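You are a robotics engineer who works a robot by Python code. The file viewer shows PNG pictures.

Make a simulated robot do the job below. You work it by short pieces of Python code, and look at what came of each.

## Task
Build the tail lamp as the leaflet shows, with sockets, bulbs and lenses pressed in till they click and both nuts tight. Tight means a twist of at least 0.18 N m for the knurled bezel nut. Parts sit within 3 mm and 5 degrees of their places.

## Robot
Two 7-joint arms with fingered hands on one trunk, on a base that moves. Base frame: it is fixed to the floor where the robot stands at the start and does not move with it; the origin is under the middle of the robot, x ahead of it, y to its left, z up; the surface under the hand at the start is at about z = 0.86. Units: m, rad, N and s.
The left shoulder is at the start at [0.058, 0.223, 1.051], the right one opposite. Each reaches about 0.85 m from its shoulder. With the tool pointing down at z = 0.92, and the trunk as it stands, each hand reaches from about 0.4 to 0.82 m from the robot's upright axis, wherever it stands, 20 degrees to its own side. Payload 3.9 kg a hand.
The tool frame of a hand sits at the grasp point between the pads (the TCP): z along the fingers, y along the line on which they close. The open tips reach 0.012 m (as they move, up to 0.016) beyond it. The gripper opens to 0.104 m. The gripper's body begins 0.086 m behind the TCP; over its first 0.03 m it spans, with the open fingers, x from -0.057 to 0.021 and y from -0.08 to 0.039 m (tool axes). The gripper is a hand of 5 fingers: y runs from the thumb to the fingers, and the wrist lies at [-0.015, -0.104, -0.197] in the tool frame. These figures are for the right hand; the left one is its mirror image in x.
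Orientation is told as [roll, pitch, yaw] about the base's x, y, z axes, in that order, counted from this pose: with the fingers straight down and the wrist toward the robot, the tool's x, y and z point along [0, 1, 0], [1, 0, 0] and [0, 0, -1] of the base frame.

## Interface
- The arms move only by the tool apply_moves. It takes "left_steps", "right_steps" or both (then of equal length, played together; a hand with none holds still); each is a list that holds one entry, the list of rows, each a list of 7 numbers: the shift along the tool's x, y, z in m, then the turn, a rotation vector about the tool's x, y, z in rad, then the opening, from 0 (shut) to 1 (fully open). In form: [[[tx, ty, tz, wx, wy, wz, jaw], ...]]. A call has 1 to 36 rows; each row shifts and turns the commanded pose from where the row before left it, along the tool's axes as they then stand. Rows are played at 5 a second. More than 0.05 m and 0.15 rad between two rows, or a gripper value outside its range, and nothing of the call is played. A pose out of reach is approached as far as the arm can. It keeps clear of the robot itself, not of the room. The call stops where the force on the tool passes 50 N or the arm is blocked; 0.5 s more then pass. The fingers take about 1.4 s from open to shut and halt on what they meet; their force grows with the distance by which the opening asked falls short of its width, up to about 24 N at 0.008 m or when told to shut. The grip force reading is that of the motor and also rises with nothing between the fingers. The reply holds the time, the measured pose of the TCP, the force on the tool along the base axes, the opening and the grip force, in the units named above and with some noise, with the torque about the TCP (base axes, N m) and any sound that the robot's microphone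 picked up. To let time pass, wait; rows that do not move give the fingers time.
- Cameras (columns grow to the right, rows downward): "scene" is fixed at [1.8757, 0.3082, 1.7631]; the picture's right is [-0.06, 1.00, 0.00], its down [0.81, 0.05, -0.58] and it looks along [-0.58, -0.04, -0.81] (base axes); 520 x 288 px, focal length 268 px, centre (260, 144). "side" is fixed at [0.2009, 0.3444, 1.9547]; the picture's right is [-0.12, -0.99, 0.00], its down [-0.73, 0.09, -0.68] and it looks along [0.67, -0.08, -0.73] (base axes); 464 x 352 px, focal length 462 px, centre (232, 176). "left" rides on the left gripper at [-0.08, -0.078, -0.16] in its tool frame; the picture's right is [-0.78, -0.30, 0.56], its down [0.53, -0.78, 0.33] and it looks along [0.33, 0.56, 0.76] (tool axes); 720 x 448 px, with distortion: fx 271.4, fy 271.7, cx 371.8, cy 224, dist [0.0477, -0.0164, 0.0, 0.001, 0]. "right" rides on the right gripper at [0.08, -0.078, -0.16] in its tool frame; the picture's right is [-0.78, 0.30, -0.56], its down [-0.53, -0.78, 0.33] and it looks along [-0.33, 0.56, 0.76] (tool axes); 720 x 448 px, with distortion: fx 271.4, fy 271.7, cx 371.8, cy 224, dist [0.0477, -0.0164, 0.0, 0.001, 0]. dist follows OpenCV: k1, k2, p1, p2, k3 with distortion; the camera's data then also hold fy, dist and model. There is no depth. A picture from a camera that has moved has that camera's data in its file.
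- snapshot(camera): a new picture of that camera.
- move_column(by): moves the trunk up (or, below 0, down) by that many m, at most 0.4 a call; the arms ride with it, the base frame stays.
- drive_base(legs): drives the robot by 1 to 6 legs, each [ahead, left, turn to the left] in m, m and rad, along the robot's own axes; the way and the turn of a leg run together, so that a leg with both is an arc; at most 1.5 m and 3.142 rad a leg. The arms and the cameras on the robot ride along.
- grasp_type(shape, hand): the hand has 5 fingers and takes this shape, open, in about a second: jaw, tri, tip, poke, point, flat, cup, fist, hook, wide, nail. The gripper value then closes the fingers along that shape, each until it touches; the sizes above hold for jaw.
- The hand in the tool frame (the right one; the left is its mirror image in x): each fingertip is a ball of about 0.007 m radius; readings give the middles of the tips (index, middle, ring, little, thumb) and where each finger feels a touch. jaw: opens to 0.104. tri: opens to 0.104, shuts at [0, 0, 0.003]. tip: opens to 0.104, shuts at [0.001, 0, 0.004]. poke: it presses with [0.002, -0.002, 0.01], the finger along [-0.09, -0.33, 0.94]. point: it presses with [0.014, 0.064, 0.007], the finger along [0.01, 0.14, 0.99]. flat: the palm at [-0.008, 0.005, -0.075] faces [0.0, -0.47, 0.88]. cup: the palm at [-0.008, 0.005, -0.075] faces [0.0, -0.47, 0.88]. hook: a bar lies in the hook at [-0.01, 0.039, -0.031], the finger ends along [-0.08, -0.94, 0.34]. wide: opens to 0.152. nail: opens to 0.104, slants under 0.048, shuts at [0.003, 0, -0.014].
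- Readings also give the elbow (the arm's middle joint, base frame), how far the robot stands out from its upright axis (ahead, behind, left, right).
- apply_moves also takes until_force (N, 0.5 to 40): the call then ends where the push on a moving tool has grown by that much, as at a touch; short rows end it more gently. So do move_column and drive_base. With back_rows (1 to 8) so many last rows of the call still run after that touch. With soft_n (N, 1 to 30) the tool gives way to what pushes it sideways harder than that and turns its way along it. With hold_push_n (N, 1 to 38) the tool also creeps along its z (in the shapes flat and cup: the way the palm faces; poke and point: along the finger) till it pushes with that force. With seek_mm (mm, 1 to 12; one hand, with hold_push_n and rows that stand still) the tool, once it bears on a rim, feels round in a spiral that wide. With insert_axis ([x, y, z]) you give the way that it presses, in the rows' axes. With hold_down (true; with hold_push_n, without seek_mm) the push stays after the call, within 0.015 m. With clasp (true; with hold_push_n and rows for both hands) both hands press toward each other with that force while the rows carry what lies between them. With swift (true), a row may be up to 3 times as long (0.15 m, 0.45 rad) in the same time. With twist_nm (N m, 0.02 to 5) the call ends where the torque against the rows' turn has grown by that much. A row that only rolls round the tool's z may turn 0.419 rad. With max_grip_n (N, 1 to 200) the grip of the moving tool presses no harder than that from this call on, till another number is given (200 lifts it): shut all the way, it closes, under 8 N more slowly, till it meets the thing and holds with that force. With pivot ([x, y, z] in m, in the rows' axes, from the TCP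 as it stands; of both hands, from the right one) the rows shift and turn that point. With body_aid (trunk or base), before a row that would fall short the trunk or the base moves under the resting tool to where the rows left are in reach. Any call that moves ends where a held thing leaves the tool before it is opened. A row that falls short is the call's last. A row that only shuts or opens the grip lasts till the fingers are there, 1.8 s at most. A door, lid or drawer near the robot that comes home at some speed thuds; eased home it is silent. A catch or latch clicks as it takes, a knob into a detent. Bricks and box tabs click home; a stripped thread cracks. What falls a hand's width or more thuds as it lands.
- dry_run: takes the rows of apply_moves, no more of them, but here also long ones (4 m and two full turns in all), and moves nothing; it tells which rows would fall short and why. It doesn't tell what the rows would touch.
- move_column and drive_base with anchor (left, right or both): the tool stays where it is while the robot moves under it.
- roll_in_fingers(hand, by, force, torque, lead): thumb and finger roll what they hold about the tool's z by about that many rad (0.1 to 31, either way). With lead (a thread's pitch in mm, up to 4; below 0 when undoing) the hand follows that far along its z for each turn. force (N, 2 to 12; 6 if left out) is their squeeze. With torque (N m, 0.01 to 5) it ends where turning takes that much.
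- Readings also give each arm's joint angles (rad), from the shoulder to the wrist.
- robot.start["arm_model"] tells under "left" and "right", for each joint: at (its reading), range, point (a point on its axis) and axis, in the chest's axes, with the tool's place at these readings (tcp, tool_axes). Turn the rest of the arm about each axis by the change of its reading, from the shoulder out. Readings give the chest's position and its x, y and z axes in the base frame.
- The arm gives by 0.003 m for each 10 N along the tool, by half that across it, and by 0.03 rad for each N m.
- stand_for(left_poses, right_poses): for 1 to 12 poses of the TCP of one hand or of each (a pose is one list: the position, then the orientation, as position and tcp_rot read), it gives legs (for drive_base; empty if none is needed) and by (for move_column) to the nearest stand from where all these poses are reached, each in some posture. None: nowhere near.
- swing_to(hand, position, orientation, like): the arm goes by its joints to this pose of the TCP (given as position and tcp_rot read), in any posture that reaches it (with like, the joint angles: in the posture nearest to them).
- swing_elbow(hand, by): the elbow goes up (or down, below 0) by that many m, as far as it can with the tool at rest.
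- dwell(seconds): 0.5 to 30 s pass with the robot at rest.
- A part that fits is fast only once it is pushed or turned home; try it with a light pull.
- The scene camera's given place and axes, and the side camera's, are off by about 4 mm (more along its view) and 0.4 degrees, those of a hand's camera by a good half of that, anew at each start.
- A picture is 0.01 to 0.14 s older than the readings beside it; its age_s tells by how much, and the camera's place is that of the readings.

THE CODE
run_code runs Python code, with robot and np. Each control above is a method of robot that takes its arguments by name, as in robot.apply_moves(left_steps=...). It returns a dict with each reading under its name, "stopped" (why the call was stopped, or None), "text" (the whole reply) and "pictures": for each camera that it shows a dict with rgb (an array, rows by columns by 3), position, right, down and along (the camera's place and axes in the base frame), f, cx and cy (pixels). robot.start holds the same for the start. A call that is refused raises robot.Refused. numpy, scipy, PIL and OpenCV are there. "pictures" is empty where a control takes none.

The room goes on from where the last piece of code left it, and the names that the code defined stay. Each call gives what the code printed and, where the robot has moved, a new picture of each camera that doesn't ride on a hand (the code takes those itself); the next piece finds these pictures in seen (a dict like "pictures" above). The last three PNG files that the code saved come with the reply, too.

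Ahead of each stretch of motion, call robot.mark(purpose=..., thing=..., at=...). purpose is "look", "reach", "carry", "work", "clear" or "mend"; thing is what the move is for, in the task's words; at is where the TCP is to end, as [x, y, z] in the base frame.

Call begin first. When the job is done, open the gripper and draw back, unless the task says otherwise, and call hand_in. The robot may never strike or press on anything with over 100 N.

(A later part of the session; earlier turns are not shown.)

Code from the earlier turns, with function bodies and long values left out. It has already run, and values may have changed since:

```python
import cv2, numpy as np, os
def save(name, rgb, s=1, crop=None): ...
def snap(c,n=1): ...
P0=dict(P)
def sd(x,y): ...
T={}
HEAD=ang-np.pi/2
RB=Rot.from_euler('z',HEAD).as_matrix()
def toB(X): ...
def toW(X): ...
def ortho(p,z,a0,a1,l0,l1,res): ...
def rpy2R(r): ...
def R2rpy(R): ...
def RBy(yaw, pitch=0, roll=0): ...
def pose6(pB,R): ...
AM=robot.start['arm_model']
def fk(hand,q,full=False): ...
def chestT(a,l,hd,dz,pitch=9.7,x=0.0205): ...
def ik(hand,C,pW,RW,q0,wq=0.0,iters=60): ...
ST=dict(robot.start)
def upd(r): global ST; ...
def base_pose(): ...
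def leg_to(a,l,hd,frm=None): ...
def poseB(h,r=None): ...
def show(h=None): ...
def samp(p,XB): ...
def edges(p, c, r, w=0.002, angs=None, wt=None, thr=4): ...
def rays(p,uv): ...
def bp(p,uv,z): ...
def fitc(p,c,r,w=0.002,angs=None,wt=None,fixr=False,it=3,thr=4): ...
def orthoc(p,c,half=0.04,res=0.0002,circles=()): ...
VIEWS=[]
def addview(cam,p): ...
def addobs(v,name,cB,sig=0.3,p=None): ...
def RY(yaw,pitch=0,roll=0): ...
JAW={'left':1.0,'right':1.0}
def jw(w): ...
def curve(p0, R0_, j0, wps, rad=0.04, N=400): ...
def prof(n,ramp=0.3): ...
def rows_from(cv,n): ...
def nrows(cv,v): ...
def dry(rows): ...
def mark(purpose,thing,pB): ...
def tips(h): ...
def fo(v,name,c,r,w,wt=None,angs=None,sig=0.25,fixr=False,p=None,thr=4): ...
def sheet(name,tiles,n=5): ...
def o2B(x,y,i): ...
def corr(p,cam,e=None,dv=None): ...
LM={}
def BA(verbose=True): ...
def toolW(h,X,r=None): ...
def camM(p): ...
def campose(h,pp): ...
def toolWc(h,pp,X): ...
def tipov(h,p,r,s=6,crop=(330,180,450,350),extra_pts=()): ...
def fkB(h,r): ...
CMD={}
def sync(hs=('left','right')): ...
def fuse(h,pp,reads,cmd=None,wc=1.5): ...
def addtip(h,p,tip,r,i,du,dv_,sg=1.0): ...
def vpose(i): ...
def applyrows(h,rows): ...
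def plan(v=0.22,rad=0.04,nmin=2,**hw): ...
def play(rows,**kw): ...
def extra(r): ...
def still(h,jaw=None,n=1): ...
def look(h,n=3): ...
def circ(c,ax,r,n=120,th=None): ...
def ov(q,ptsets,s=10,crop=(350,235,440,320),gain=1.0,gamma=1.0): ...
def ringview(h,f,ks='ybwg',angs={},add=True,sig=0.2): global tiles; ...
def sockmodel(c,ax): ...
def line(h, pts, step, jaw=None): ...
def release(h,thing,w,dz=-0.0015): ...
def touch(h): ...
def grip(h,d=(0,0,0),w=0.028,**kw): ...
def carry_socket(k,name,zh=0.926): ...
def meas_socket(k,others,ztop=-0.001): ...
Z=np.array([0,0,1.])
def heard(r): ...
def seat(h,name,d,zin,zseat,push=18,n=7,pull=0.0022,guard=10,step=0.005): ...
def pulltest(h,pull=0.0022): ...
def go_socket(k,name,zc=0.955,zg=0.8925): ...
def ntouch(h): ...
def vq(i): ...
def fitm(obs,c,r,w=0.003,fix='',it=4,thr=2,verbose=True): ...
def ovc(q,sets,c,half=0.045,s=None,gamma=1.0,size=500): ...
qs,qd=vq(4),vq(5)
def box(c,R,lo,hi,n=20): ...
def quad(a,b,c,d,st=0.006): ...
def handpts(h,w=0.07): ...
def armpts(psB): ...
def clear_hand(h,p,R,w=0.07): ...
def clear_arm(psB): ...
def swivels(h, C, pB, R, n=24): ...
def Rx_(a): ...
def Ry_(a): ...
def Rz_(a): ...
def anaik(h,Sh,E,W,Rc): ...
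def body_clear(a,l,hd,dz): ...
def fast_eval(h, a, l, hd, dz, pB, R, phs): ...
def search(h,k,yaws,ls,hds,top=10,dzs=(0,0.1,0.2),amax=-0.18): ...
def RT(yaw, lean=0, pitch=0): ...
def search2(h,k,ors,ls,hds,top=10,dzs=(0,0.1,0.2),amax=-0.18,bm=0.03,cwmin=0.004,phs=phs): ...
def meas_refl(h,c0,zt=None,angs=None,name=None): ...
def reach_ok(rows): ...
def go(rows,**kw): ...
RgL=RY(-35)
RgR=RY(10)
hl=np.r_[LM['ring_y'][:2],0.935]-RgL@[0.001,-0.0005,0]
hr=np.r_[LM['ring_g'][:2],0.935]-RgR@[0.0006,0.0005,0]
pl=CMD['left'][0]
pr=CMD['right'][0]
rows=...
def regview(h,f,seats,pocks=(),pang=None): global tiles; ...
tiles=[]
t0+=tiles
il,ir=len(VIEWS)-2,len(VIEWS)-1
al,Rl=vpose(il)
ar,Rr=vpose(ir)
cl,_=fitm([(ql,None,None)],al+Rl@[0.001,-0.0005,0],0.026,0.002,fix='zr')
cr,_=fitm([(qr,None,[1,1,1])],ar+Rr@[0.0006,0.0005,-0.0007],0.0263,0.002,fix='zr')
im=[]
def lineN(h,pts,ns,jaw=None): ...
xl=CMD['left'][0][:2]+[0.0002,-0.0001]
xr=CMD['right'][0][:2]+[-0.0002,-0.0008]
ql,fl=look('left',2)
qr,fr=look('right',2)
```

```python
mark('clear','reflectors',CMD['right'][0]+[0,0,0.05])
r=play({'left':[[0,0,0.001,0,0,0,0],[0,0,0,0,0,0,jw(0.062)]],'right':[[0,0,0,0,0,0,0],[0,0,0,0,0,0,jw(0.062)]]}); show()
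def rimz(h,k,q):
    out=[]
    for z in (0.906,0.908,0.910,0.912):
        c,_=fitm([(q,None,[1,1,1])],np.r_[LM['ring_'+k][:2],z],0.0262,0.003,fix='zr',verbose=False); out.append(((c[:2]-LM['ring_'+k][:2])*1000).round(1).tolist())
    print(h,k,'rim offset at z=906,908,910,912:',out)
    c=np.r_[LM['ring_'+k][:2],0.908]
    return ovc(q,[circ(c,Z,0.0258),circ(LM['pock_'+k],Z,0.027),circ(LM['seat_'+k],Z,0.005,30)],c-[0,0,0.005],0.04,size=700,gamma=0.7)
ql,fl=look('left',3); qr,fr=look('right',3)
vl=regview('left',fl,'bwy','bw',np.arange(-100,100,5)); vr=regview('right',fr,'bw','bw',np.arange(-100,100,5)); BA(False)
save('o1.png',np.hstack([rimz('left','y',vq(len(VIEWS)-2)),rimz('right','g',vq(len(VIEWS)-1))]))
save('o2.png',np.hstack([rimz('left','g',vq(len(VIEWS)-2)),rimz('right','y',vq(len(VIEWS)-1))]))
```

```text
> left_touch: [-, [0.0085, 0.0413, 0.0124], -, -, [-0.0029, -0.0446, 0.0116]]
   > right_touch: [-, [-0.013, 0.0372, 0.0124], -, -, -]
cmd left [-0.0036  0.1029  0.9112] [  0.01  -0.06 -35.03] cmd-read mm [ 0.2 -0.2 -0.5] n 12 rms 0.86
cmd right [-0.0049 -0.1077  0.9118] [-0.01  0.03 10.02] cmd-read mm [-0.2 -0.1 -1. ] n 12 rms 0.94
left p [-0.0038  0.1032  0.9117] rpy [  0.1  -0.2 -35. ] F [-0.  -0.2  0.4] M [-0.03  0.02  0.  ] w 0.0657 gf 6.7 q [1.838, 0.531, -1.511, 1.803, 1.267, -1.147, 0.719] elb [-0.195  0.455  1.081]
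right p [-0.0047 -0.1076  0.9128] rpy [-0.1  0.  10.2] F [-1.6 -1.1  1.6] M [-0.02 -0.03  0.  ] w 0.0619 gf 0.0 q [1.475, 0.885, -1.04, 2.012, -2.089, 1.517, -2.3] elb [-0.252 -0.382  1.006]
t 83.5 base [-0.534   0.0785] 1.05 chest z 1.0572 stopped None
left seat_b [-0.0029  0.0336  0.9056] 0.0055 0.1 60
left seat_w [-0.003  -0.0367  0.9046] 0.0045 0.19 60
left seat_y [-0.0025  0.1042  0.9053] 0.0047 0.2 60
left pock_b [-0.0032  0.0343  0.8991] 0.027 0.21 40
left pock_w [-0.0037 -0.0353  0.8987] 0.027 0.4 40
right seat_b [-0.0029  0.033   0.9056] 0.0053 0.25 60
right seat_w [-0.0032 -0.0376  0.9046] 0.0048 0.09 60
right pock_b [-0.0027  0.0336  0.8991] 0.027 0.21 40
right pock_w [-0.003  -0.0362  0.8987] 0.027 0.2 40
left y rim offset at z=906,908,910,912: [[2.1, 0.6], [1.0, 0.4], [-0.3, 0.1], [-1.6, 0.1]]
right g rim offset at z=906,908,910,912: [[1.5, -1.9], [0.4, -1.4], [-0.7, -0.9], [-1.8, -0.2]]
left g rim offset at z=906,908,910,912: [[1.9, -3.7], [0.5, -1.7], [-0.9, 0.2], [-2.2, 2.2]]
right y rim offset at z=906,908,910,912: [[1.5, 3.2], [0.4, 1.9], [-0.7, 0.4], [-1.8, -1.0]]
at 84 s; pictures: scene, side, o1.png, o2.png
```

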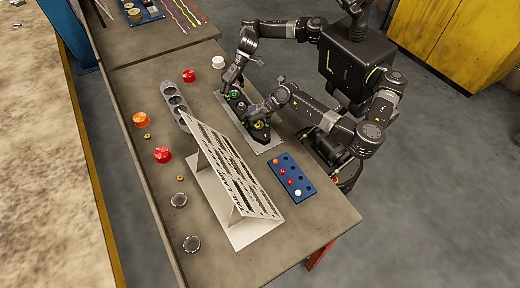

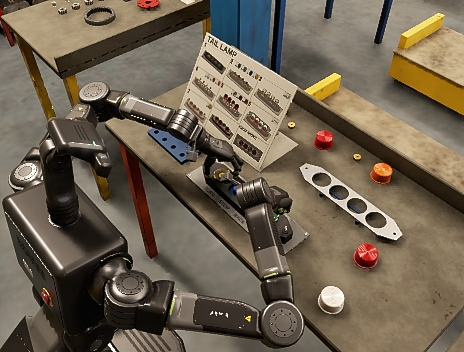

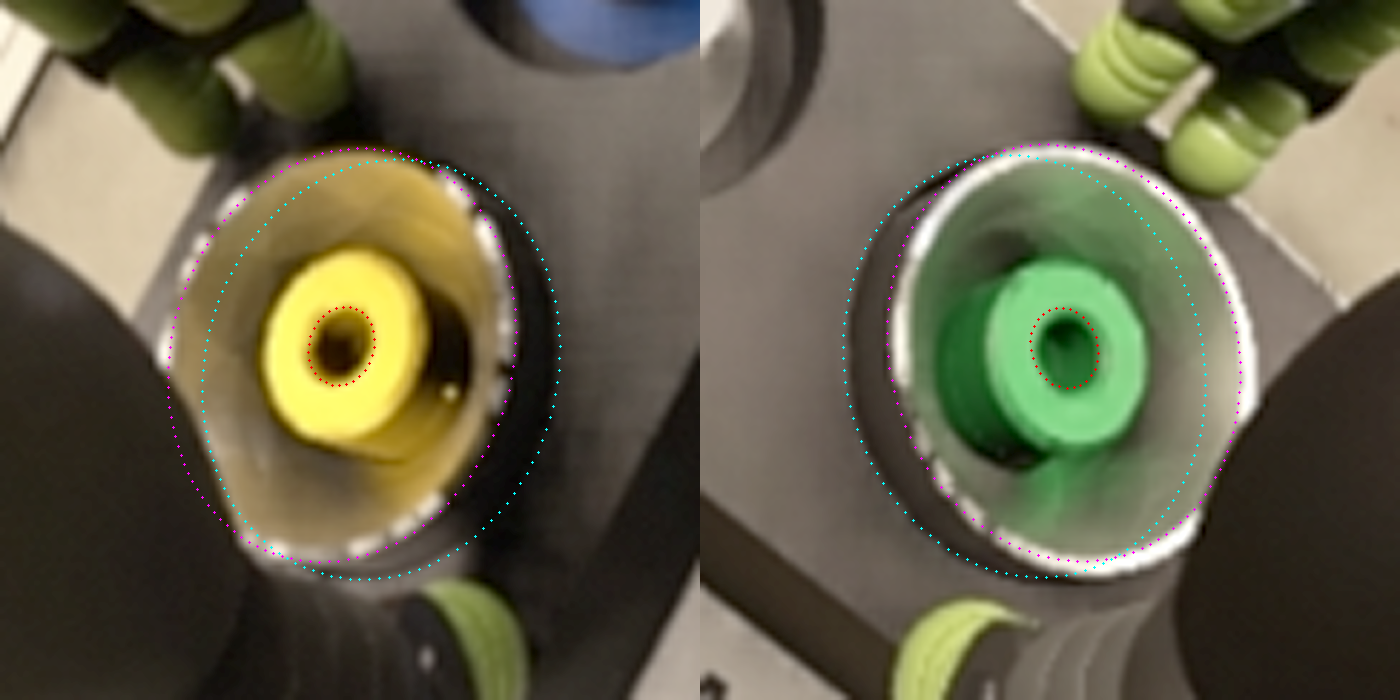

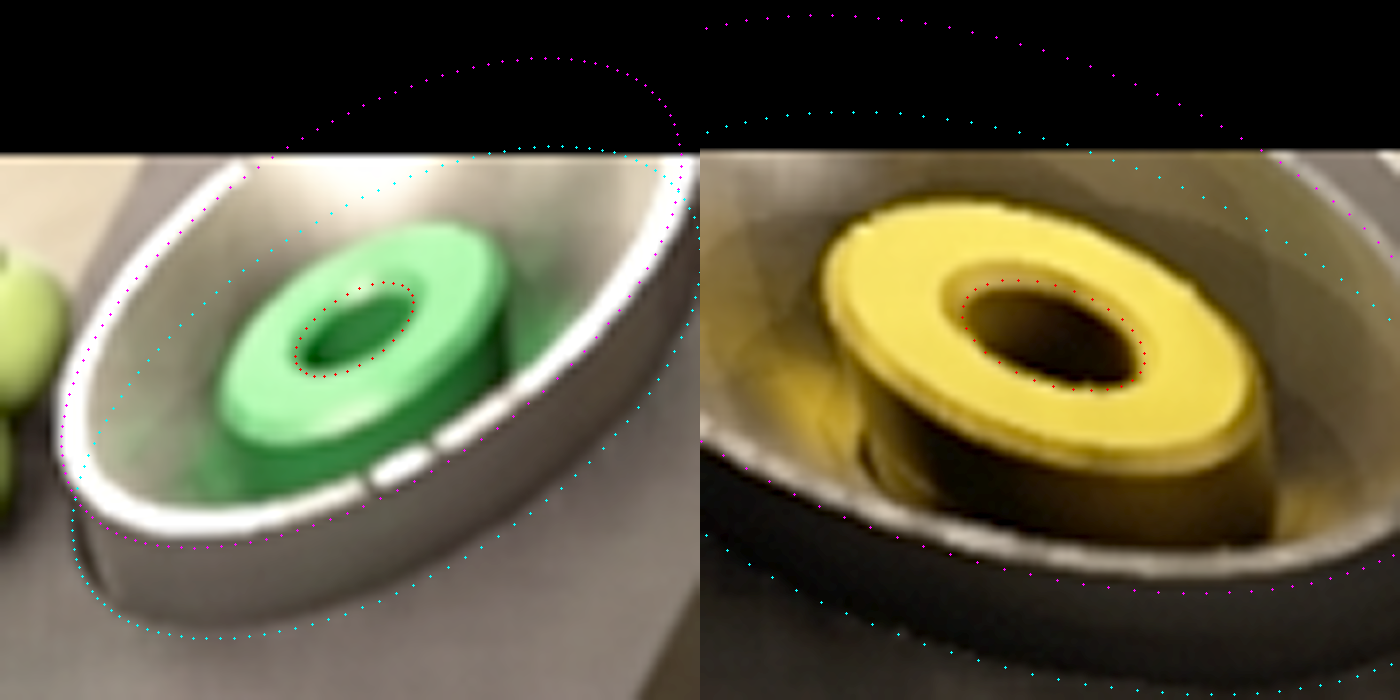

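```python
mark('clear','reflectors',CMD['right'][0]+[0,0,0.1])
r=upd(robot.move_column(by=0.1)); extra(r); sync(); show(); print(ST['chest position'],ST['chest axes'],ST['stands out'],ST['trunk travel left (down, up)'])
b=base_pose(); print('chest in robot frame',Rz_(b[2]).T@(np.array(ST['chest position'])-[b[0],b[1],0]), np.degrees(np.arcsin(-ST['chest axes'][0][2])))
ql,fl=look('left',3); qr,fr=look('right',3)
save('left.png',fl['rgb'],2); save('right.png',fr['rgb'],2)
sN=corr(snap('side',4),'side'); save('o1.png',P0['side']['rgb'],6,(40,100,200,275))
```

```text
> stopped: the held thing left the tool; the commanded pose is now the measured one
cmd left [-0.0045  0.1034  0.9165] [  0.04  -0.12 -35.02] cmd-read mm [-2.4  0.4 -0.3] n 12 rms 0.86
cmd right [-0.0055 -0.1077  0.9167] [-0.13  0.03 10.07] cmd-read mm [-2.1 -0.1 -0.4] n 12 rms 0.88
left p [-0.002   0.103   0.9168] rpy [  0.1  -0.1 -35. ] F [ 0.1 -0.3  0.1] M [-0.    0.01 -0.03] w 0.0631 gf 0.0 q [1.81, 0.529, -1.468, 1.798, 1.257, -1.178, 0.705] elb [-0.195  0.459  1.078]
right p [-0.0034 -0.1076  0.9171] rpy [ 0.   0.2 10.1] F [-0.3  0.3 -0.5] M [-0.01  0.06 -0.01] w 0.0621 gf 0.1 q [1.482, 0.883, -1.038, 2.005, -2.08, 1.52, -2.304] elb [-0.254 -0.382  1.007]
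t 84.4 base [-0.5339  0.0784] 1.05 chest z 1.0578 stopped the held thing left the tool; the commanded pose is now the measured one
[0.8584, 0.6654, 1.0578] [[0.5664, -0.8069, -0.1675], [0.8186, 0.5744, 0.0009], [0.0955, -0.1376, 0.9859]] [0.601, 0.422, 0.433, 0.542] [-0.179, 0.213]
chest in robot frame [ 0.0189 -0.0016  1.0578] 9.642495463795575
at 84 s; pictures: scene, side, left.png, right.png, o1.png
```

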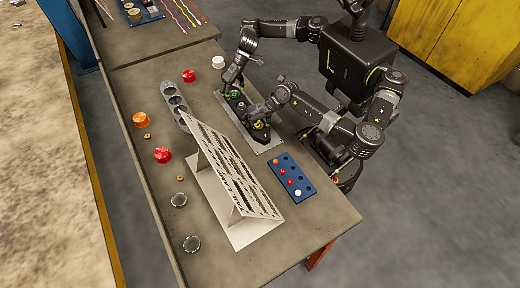

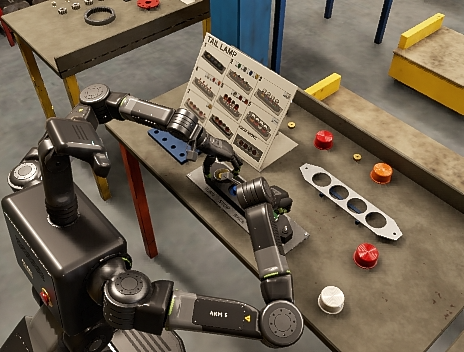

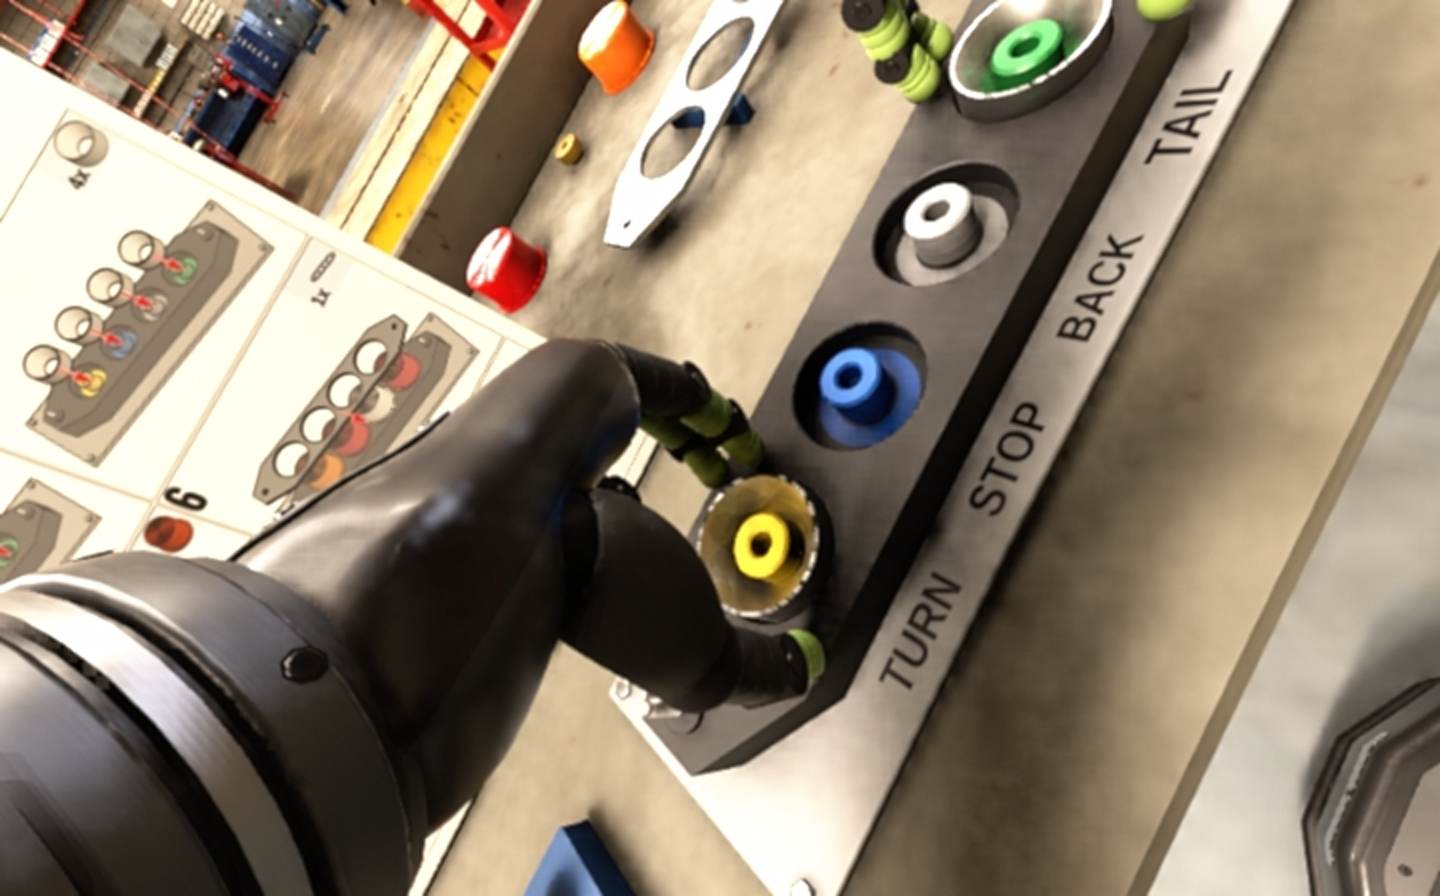

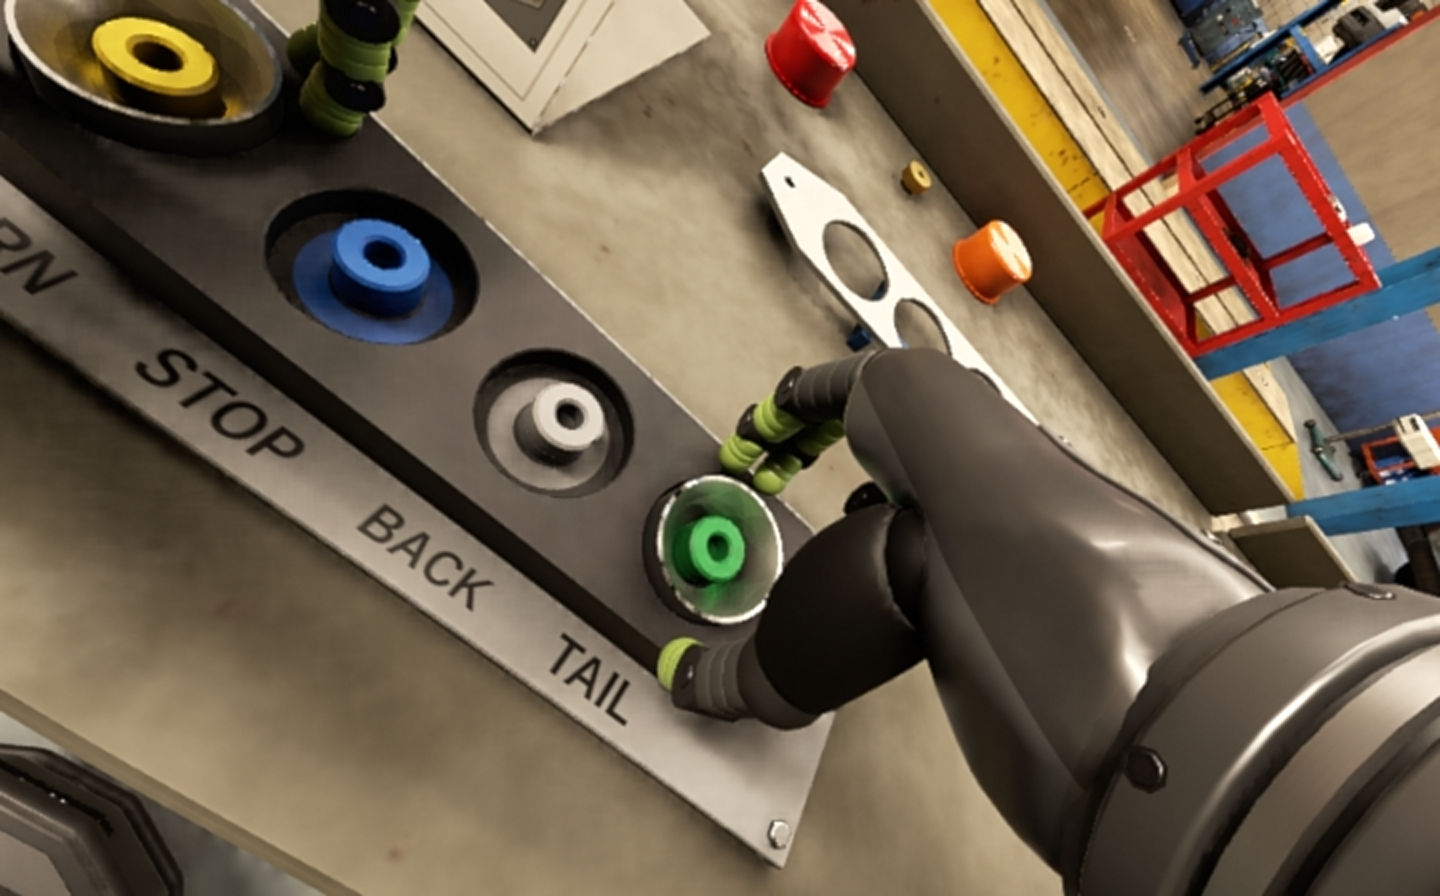

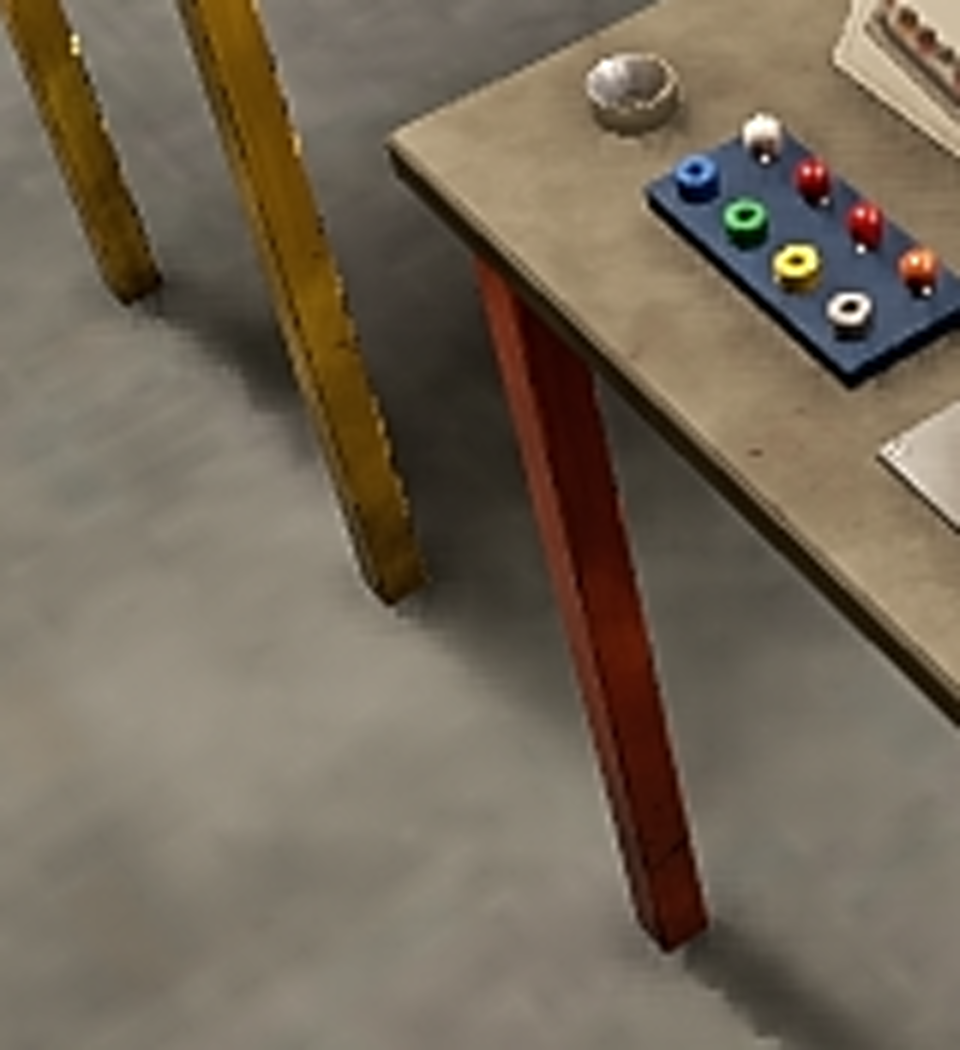

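```python
r=upd(robot.move_column(by=0.1)); extra(r); sync(); show(); print(ST['chest position'],ST['chest axes'],ST['stands out'],ST['trunk travel left (down, up)'])
b=base_pose(); print('chest in robot frame',Rz_(b[2]).T@(np.array(ST['chest position'])-[b[0],b[1],0]), np.degrees(np.arcsin(-ST['chest axes'][0][2])))
ql,fl=look('left',3); qr,fr=look('right',3); FL1,FR1=fl,fr
save('left.png',fl['rgb'],2); save('right.png',fr['rgb'],2)
for nm,pp in dict(red=[(641,925),(667,953),(711,928)],yel=[(366,583),(390,606),(428,582)]).items():
    print(nm,bp(qd,[(40+x/6,100+y/6) for x,y in pp],0.0))
print('cabinet',bp(qs,[(1163/3,128/3),(1408/3,293/3)],0.0))
```

```text
cmd left [-0.0046  0.1035  1.0163] [  0.02  -0.11 -35.02] cmd-read mm [-0.9  0.   1.6] n 12 rms 0.82
cmd right [-0.0055 -0.1077  1.0167] [-0.13  0.03 10.07] cmd-read mm [-0.4  0.5  1.1] n 12 rms 0.88
left p [-0.0037  0.1034  1.0147] rpy [  0.2   0.1 -35. ] F [ 0.2  1.  -1.1] M [-0.01  0.01  0.03] w 0.0628 gf 0.1 q [1.368, 0.401, -1.065, 1.662, 1.047, -1.419, 0.48] elb [-0.219  0.422  1.096]
right p [-0.0051 -0.1082  1.0156] rpy [-0.1  0.1 10.2] F [ 0.6 -1.  -0.5] M [ 0.02 -0.01  0.02] w 0.0621 gf 0.1 q [1.408, 0.85, -1.131, 1.881, -2.093, 1.429, -2.347] elb [-0.277 -0.372  1.121]
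t 86.2 base [-0.534   0.0785] 1.05 chest z 1.1643 stopped None
[0.8394, 0.6946, 1.1643] [[0.5738, -0.8175, -0.0493], [0.8185, 0.5745, 0.0009], [0.0276, -0.0409, 0.9988]] [0.599, 0.378, 0.409, 0.534] [-0.279, 0.113]
chest in robot frame [-0.0159 -0.0005  1.1643] 2.8258274101368603
red [[-0.103   0.5924  0.    ]
 [-0.1022  0.5556  0.    ]
 [-0.0609  0.5517  0.    ]]
yel [[-0.0851  1.0701  0.    ]
 [-0.0826  1.0314  0.    ]
 [-0.0413  1.0334  0.    ]]
cabinet [[-2.218  -0.8395  0.    ]
 [-2.2288  0.1611  0.    ]]
at 86 s; pictures: scene, side, left.png, right.png
```

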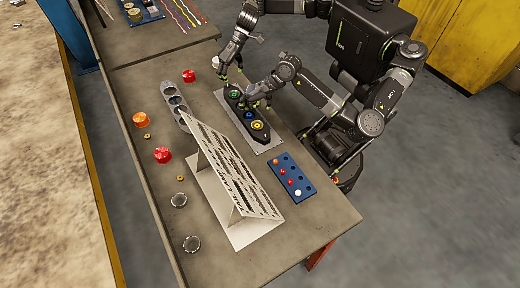

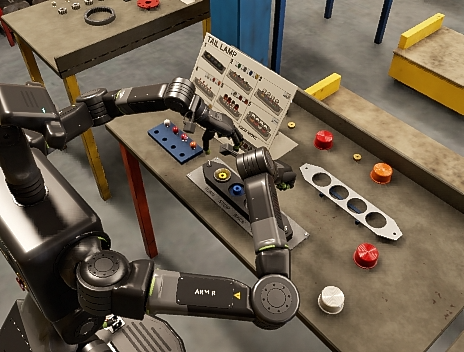

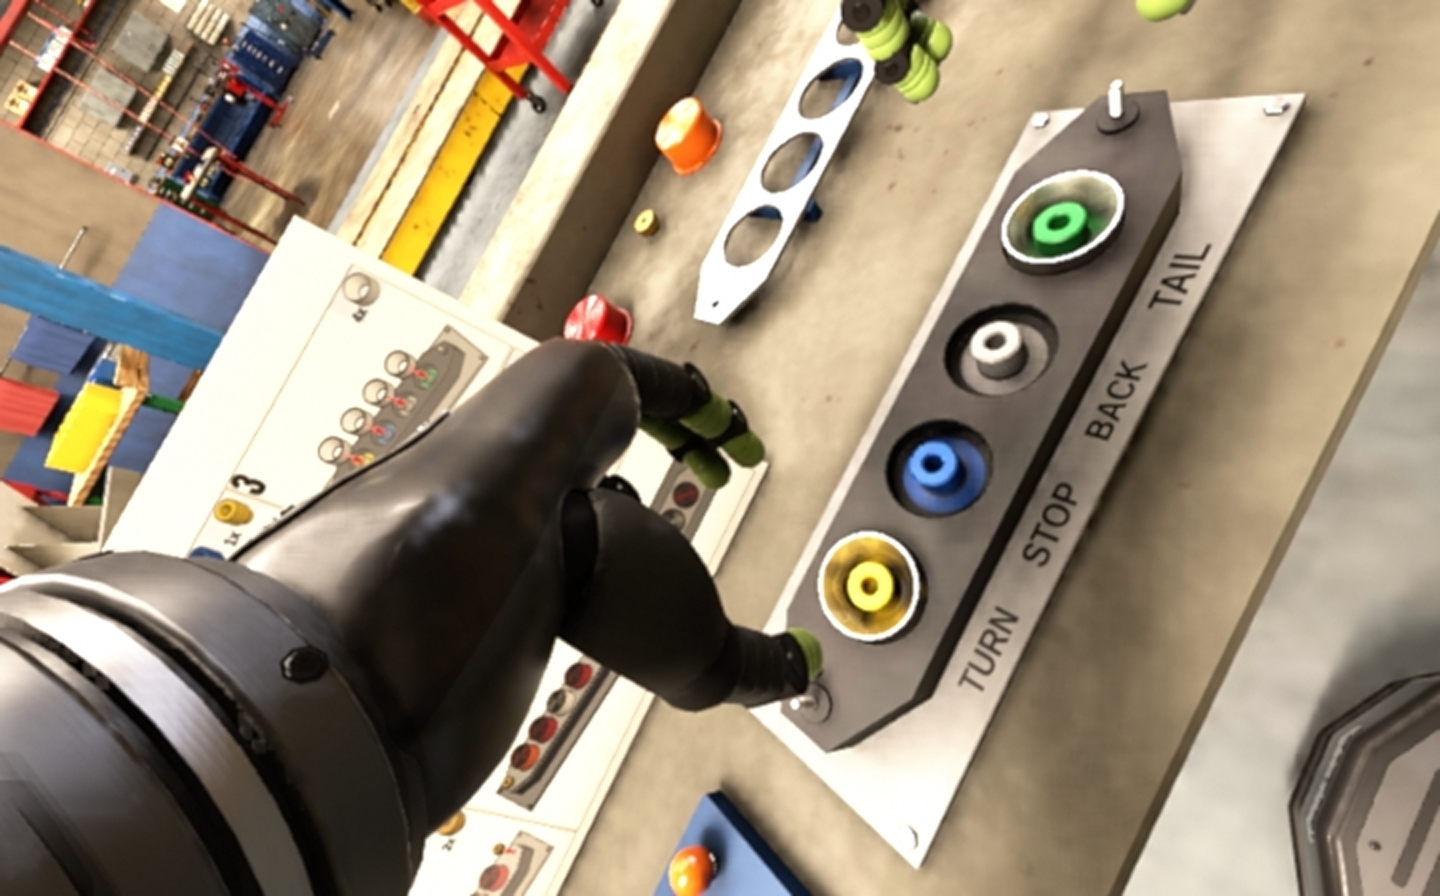

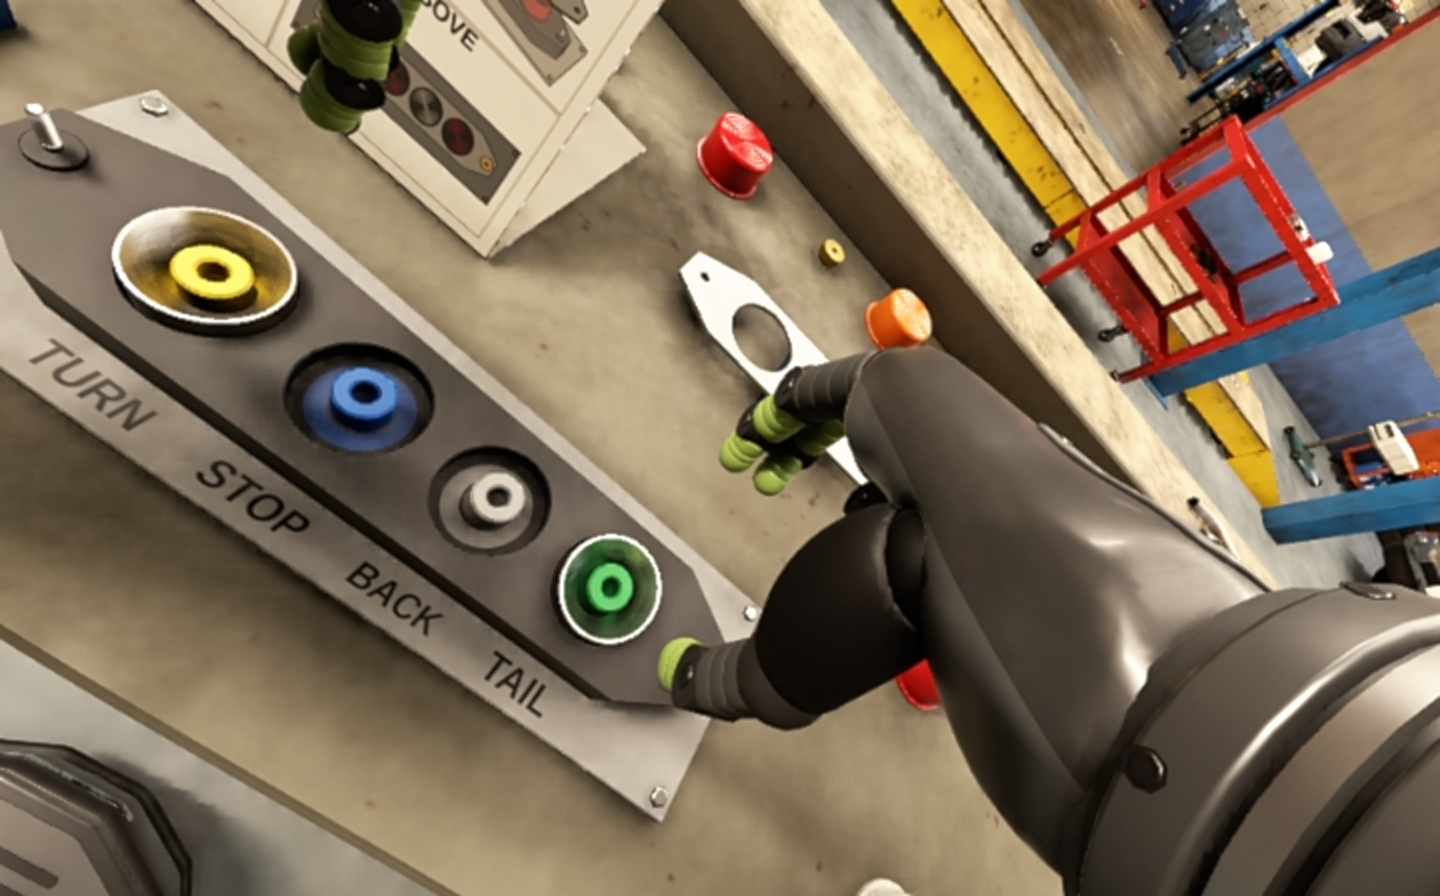

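```python
CH=dict(x=-0.0159,z=1.1643,pitch=2.83)
def chestN(a,l,hd):
    Rz=RB@Rz_(np.radians(hd)); return toW([a,l,CH['z']])+Rz@np.array([CH['x'],0,0]), Rz@Ry_(np.radians(CH['pitch']))
def evalp(h,stand,p,R,phs=(-30,-15,0,15,30),w=0.066,pr=True):
    sw=swivels(h,chestN(*stand),np.array(p),R,phs); ch,cw=clear_hand(h,np.array(p),R,w); rng=np.array(AM[h]['range'])
    if pr: print(np.round(p,3),'hand',int(ch*1000),'wall',int(cw*1000),'arm',[int(clear_arm(s[3])*1000) for s in sw],'marg',[f'{s[2]:.2f}j{np.minimum(s[1]-rng[:,0],rng[:,1]-s[1]).argmin()+1}' for s in sw],'q4',[round(s[1][3],2) for s in sw[:1]],'elb',[s[3][3].round(2).tolist() for s in sw[2:3]])
    return sw
for st,o in [((-0.34,0.815,-80),(-105,10)),((-0.34,0.815,-90),(-105,10)),((-0.34,0.815,-90),(-100,12)),((-0.355,0.815,-88),(-100,12))]:
    print(st,o)
    for p in [(0.415,0.405,0.881),(0.415,0.405,0.94),(0.40,0.50,0.97),(0.33,0.60,1.0),(0.15,0.62,1.0)]: evalp('left',st,p,RT(*o))
res=[]
pB=np.r_[T['refl_3'][:2],0.881]
for hd in (45,60,75,90):
  for l in np.arange(-0.25,0.2,0.05):
    for a in (-0.30,-0.32):
      for yaw in (75,90,105,120):
        for le in (-12,-6,0,6):
            R=RT(yaw,le); ch,cw=clear_hand('right',pB,R,0.066)
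            if ch<0.02 or cw<0.008: continue
            sw=swivels('right',chestN(a,l,hd),pB,R,(-20,0,20))
            if not sw or sw[0][1][3]<0.5: continue
            c=min(clear_arm(s[3]) for s in sw); m=min(s[2] for s in sw)
            res.append((round(min(c,ch),3),round(m,2),hd,round(l,2),a,yaw,le,int(ch*1000),int(cw*1000),round(sw[0][1][3],2)))
res.sort(reverse=True)
for x in res[:14]: print(x)
print([x for x in res if x[4]==-0.32][:5])
```

```text
(-0.34, 0.815, -80) (-105, 10)
[0.415 0.405 0.881] hand 76 wall 15 arm [] marg [] q4 [] elb []
[0.415 0.405 0.94 ] hand 48 wall 38 arm [] marg [] q4 [] elb []
[0.4  0.5  0.97] hand 99 wall 65 arm [107, 128, 128, 128, 128] marg ['0.68j6', '0.81j6', '0.83j5', '0.48j1', '0.26j5'] q4 [np.float64(1.01)] elb [[0.21, 0.84, 1.16]]
[0.33 0.6  1.  ] hand 88 wall 142 arm [87, 137, 167, 167, 167] marg ['0.57j1', '0.69j2', '0.68j2', '0.62j2', '0.33j5'] q4 [np.float64(1.58)] elb [[0.18, 0.97, 1.18]]
[0.15 0.62 1.  ] hand 79 wall 306 arm [55, 121, 167, 167, 167] marg ['0.22j4', '0.22j4', '0.22j4', '0.22j4', '0.22j4'] q4 [np.float64(2.29)] elb [[0.15, 1.03, 1.18]]
(-0.34, 0.815, -90) (-105, 10)
[0.415 0.405 0.881] hand 76 wall 15 arm [75, 76, 75, 73, 69] marg ['0.54j4', '0.54j4', '0.54j4', '0.50j5', '0.20j5'] q4 [np.float64(0.58)] elb [[0.2, 0.71, 1.12]]
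[0.415 0.405 0.94 ] hand 48 wall 38 arm [69, 72, 74, 74, 73] marg ['0.61j4', '0.61j4', '0.61j4', '0.51j5', '0.13j1'] q4 [np.float64(0.65)] elb [[0.2, 0.72, 1.15]]
[0.4  0.5  0.97] hand 99 wall 65 arm [100, 128, 128, 128, 128] marg ['0.65j6', '0.61j3', '0.81j2', '0.56j5', '0.25j5'] q4 [np.float64(1.1)] elb [[0.21, 0.83, 1.16]]
[0.33 0.6  1.  ] hand 88 wall 142 arm [84, 136, 167, 167, 167] marg ['0.42j2', '0.43j2', '0.41j2', '0.38j2', '0.30j5'] q4 [np.float64(1.62)] elb [[0.17, 0.96, 1.18]]
[0.15 0.62 1.  ] hand 79 wall 306 arm [53, 121, 167, 167, 167] marg ['0.18j4', '0.17j2', '0.14j2', '0.10j2', '0.04j2'] q4 [np.float64(2.33)] elb [[0.11, 1.03, 1.18]]
(-0.34, 0.815, -90) (-100, 12)
[0.415 0.405 0.881] hand 65 wall 15 arm [76, 77, 75, 72, 68] marg ['0.72j4', '0.72j4', '0.72j4', '0.60j5', '0.22j3'] q4 [np.float64(0.75)] elb [[0.2, 0.73, 1.12]]
[0.415 0.405 0.94 ] hand 36 wall 41 arm [68, 71, 72, 73, 72] marg ['0.77j4', '0.77j4', '0.77j4', '0.28j3', '0.31j5'] q4 [np.float64(0.81)] elb [[0.21, 0.74, 1.15]]
[0.4  0.5  0.97] hand 87 wall 68 arm [93, 117, 117, 117, 117] marg ['0.67j1', '0.66j3', '0.77j2', '0.66j5', '0.34j5'] q4 [np.float64(1.21)] elb [[0.21, 0.85, 1.16]]
[0.33 0.6  1.  ] hand 89 wall 145 arm [80, 133, 167, 167, 167] marg ['0.39j2', '0.40j2', '0.38j2', '0.35j2', '0.31j2'] q4 [np.float64(1.69)] elb [[0.16, 0.96, 1.18]]
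[0.15 0.62 1.  ] hand 77 wall 306 arm [52, 120, 167, 167, 167] marg ['0.12j4', '0.12j4', '0.12j4', '0.08j2', '0.02j2'] q4 [np.float64(2.39)] elb [[0.11, 1.03, 1.18]]
(-0.355, 0.815, -88) (-100, 12)
[0.415 0.405 0.881] hand 65 wall 15 arm [66, 67, 66, 63, 60] marg ['0.52j4', '0.52j4', '0.52j4', '0.52j4', '0.24j5'] q4 [np.float64(0.56)] elb [[0.18, 0.71, 1.12]]
[0.415 0.405 0.94 ] hand 36 wall 41 arm [60, 63, 64, 64, 63] marg ['0.60j4', '0.60j4', '0.60j4', '0.56j5', '0.10j3'] q4 [np.float64(0.63)] elb [[0.19, 0.72, 1.15]]
[0.4  0.5  0.97] hand 87 wall 68 arm [100, 117, 117, 117, 117] marg ['0.71j6', '0.44j3', '0.85j2', '0.62j5', '0.31j5'] q4 [np.float64(1.1)] elb [[0.19, 0.84, 1.16]]
[0.33 0.6  1.  ] hand 89 wall 145 arm [84, 135, 167, 167, 167] marg ['0.46j2', '0.47j2', '0.46j2', '0.42j2', '0.37j2'] q4 [np.float64(1.62)] elb [[0.16, 0.96, 1.18]]
[0.15 0.62 1.  ] hand 77 wall 306 arm [53, 120, 167, 167, 167] marg ['0.18j4', '0.18j4', '0.18j4', '0.15j2', '0.09j2'] q4 [np.float64(2.33)] elb [[0.11, 1.03, 1.18]]
(np.float64(0.037), np.float64(0.41), 90, np.float64(-0.1), -0.3, 90, 6, 49, 12, np.float64(1.1))
(np.float64(0.037), np.float64(0.35), 90, np.float64(-0.15), -0.3, 90, 6, 49, 12, np.float64(0.95))
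(np.float64(0.036), np.float64(0.46), 75, np.float64(-0.05), -0.3, 90, 6, 49, 12, np.float64(1.07))
(np.float64(0.036), np.float64(0.36), 90, np.float64(-0.1), -0.3, 120, -12, 63, 43, np.float64(1.14))
(np.float64(0.036), np.float64(0.15), 90, np.float64(-0.15), -0.3, 120, -12, 63, 43, np.float64(0.99))
(np.float64(0.035), np.float64(0.57), 75, np.float64(-0.1), -0.3, 120, -12, 63, 43, np.float64(0.94))
(np.float64(0.035), np.float64(0.57), 75, np.float64(-0.1), -0.3, 90, 6, 49, 12, np.float64(0.9))
(np.float64(0.035), np.float64(0.41), 75, np.float64(-0.05), -0.3, 120, -12, 63, 43, np.float64(1.1))
(np.float64(0.033), np.float64(0.52), 90, np.float64(-0.15), -0.3, 105, -6, 40, 29, np.float64(1.04))
(np.float64(0.033), np.float64(0.46), 90, np.float64(-0.05), -0.3, 90, 6, 49, 12, np.float64(1.21))
(np.float64(0.032), np.float64(0.66), 90, np.float64(-0.2), -0.3, 120, -12, 63, 43, np.float64(0.78))
(np.float64(0.032), np.float64(0.54), 90, np.float64(-0.1), -0.3, 105, 0, 56, 23, np.float64(1.05))
(np.float64(0.032), np.float64(0.51), 75, np.float64(-0.0), -0.3, 120, -12, 63, 43, np.float64(1.22))
(np.float64(0.032), np.float64(0.48), 90, np.float64(-0.05), -0.3, 120, -12, 63, 43, np.float64(1.25))
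[(np.float64(0.024), np.float64(0.63), 90, np.float64(-0.1), -0.32, 90, 6, 49, 12, np.float64(0.97)), (np.float64(0.023), np.float64(0.55), 90, np.float64(-0.1), -0.32, 120, -12, 63, 43, np.float64(1.01)), (np.float64(0.023), np.float64(0.25), 90, np.float64(-0.15), -0.32, 75, 6, 32, 9, np.float64(1.02)), (np.float64(0.022), np.float64(0.66), 90, np.float64(-0.15), -0.32, 90, 6, 49, 12, np.float64(0.79)), (np.float64(0.022), np.float64(0.61), 90, np.float64(-0.15), -0.32, 120, -12, 63, 43, np.float64(0.84))]
at 86 s; pictures: none, as the robot has not moved
```

```python
def baseB():
    b=base_pose(); p=toB([b[0],b[1],0]); return np.array([p[0],p[1],np.degrees(b[2]-HEAD)])
def xfer(p,R,s_from,s_to):
    # pose riding with the robot from one stand to another
    Ra=Rz_(np.radians(s_from[2])); Rb=Rz_(np.radians(s_to[2])); M=Rb@Ra.T
    return M@(np.array(p)-[s_from[0],s_from[1],0])+[s_to[0],s_to[1],0], M@R
def arc(s0,s1,n=12):
    th=np.radians(s1[2]-s0[2]); out=[]
    V=lambda t: np.eye(2) if abs(t)<1e-6 else np.array([[np.sin(t),-(1-np.cos(t))],[1-np.cos(t),np.sin(t)]])/t
    v=np.linalg.solve(V(th),np.array(s1[:2])-s0[:2])
    for u in np.linspace(0,1,n): out.append(np.r_[s0[:2]+V(th*u)@(v*u),s0[2]+u*(s1[2]-s0[2])])
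    return out
def simdrive(s0,s1,poses,n=12):
    for s in arc(np.array(s0,float),np.array(s1,float),n):
        txt=f'{s.round(2)} leg {min(np.linalg.norm(s[:2]-np.array(g)) for g in [(-0.103,0.592),(-0.102,0.553),(-0.083,1.031),(-0.103,-0.553)]):.3f}'
        for h,(p,R) in poses.items():
            p2,R2=xfer(p,R,s0,s); sw=swivels(h,chestN(*s),p2,R2,(-20,0,20)); ch,cw=clear_hand(h,p2,R2)
            txt+=f' | {h} {p2.round(2)} hand {ch:.3f} arm {min(clear_arm(x[3]) for x in sw):.3f} elb {sw[1][3][3].round(2)}'
        print(txt)
SL=np.array([-0.34,0.815,-90]); R4=RT(-102,11); s0=baseB()
pre=xfer([0.38,0.62,1.0],R4,SL,s0); print(pre[0],np.degrees(R2rpy(pre[1])))
simdrive(s0,SL,{'left':pre,'right':CMD['right']})
rows=plan(left=[([-0.02,0.42,1.01],RY(-25),jw(0.066)),([-0.12,0.68,1.0],RT(-15,6)),(pre[0],pre[1])],rad=0.2,v=0.245); print(len(rows['left']),reach_ok(rows))
print('neighbour leaflet corner',bp(qd,[(542/3,4/3),(560/3,13/3)],0.862))
```

```text
[-0.3522  0.802   1.    ] [ 11.       0.     -10.9479]
[-0.53  0.08  1.05] leg 0.642 | left [-0.35  0.8   1.  ] hand 0.516 arm 0.125 elb [-0.68  0.59  1.18] | right [-0.01 -0.11  1.02] hand 0.207 arm 0.119 elb [-0.28 -0.38  1.19]
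[-0.57  0.15 -7.23] leg 0.618 | left [-0.28  0.84  1.  ] hand 0.484 arm 0.125 elb [-0.64  0.67  1.18] | right [-0.07 -0.11  1.02] hand 0.257 arm 0.119 elb [-0.39 -0.35  1.19]
[ -0.59   0.22 -15.5 ] leg 0.593 | left [-0.21  0.86  1.  ] hand 0.453 arm 0.125 elb [-0.58  0.75  1.18] | right [-0.14 -0.11  1.02] hand 0.305 arm 0.119 elb [-0.49 -0.29  1.19]
[ -0.61   0.3  -23.78] leg 0.566 | left [-0.14  0.88  1.  ] hand 0.420 arm 0.125 elb [-0.52  0.82  1.18] | right [-0.2  -0.09  1.02] hand 0.351 arm 0.119 elb [-0.57 -0.23  1.19]
[ -0.61   0.37 -32.06] leg 0.538 | left [-0.06  0.88  1.  ] hand 0.385 arm 0.125 elb [-0.45  0.88  1.18] | right [-0.27 -0.07  1.02] hand 0.395 arm 0.119 elb [-0.65 -0.15  1.19]
[ -0.6    0.45 -40.34] leg 0.509 | left [0.01 0.87 1.  ] hand 0.348 arm 0.125 elb [-0.37  0.93  1.18] | right [-0.33 -0.04  1.02] hand 0.440 arm 0.119 elb [-0.72 -0.06  1.19]
[ -0.58   0.52 -48.61] leg 0.479 | left [0.09 0.85 1.  ] hand 0.309 arm 0.125 elb [-0.28  0.96  1.18] | right [-0.38  0.    1.02] hand 0.484 arm 0.119 elb [-0.77  0.04  1.19]
[ -0.55   0.6  -56.89] leg 0.447 | left [0.16 0.83 1.  ] hand 0.269 arm 0.125 elb [-0.19  0.99  1.18] | right [-0.43  0.05  1.02] hand 0.526 arm 0.119 elb [-0.81  0.14  1.19]
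[ -0.51   0.66 -65.17] leg 0.413 | left [0.23 0.79 1.  ] hand 0.227 arm 0.125 elb [-0.1   1.    1.18] | right [-0.47  0.1   1.02] hand 0.567 arm 0.119 elb [-0.83  0.25  1.19]
[ -0.46   0.72 -73.45] leg 0.380 | left [0.28 0.74 1.  ] hand 0.187 arm 0.125 elb [-0.01  0.99  1.18] | right [-0.5   0.16  1.02] hand 0.602 arm 0.119 elb [-0.84  0.36  1.19]
[ -0.4    0.77 -81.72] leg 0.351 | left [0.34 0.68 1.  ] hand 0.154 arm 0.125 elb [0.08 0.98 1.18] | right [-0.52  0.22  1.02] hand 0.630 arm 0.119 elb [-0.83  0.47  1.19]
[ -0.34   0.82 -90.  ] leg 0.325 | left [0.38 0.62 1.  ] hand 0.134 arm 0.125 elb [0.17 0.95 1.18] | right [-0.54  0.29  1.02] hand 0.636 arm 0.119 elb [-0.81  0.57  1.19]
21 True
neighbour leaflet corner [[0.6276 1.1687 0.862 ]
 [0.6312 1.1244 0.862 ]]
at 86 s; pictures: scene, side
```

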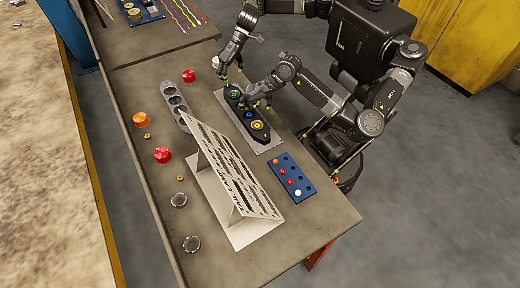

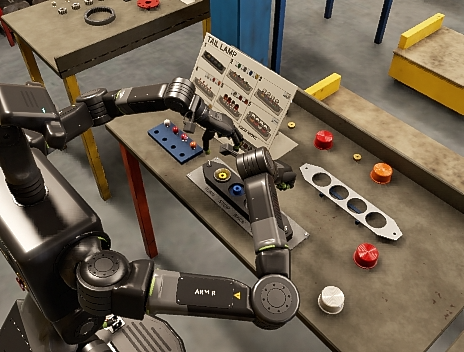

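```python
mark('reach','reflector behind the leaflet',[0.415,0.405,0.881])
r=go(rows); show('left')
e=toB(ST['left_elbow']); assert e[2]>1.03
def drive(s,**kw):
    leg=leg_to(*s); print('leg',np.round(leg,3)); r=upd(robot.drive_base(legs=[leg],**kw)); extra(r); sync(); show(); print(ST['stands out']); return r
r=drive(SL)
ql,fl=look('left',3); save('left.png',fl['rgb'],2)
```

```text
cmd left [-0.3522  0.8017  1.0007] [ 11.04   0.02 -10.93] cmd-read mm [ 1.  -1.5 -0.6] n 12 rms 0.87
left p [-0.3532  0.8032  1.0013] rpy [ 10.6  -0.1 -11. ] F [-0.3  0.1  0.7] M [ 0.01 -0.01  0.  ] w 0.0663 gf 0.1 q [1.225, 2.143, -1.388, 1.424, 2.293, -0.967, -1.168] elb [-0.671  0.586  1.229]
t 90.9 base [-0.534   0.0785] 1.05 chest z 1.1667 stopped None
leg [-0.42   0.737 -1.589]
   > cut short: leg 1
cmd left [0.3708 0.6533 1.0021] [  11.19   -0.16 -100.29] cmd-read mm [-0.7 -1.7 -0.4] n 12 rms 0.85
cmd right [-0.5348  0.2953  1.0168] [ -0.18  -0.04 -79.22] cmd-read mm [-0.2 -0.5 -0.6] n 12 rms 0.86
left p [0.3715 0.6549 1.0025] rpy [  11.2   -0.2 -100.2] F [0.3 0.6 0.5] M [ 0.01 -0.02  0.04] w 0.0663 gf 0.1 q [1.227, 2.149, -1.389, 1.436, 2.29, -0.956, -1.168] elb [0.147 0.972 1.23 ]
right p [-0.5346  0.2958  1.0174] rpy [ -0.1   0.  -79.2] F [-0.7 -0.1 -0.3] M [-0.02  0.03  0.02] w 0.0621 gf 0.1 q [1.401, 0.852, -1.131, 1.876, -2.093, 1.424, -2.353] elb [-0.808  0.564  1.123]
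t 95.6 base [-0.3581  0.8283] -88.27 chest z 1.1665 stopped None
[0.598, 0.378, 0.774, 0.533]
at 96 s; pictures: scene, side, left.png
```

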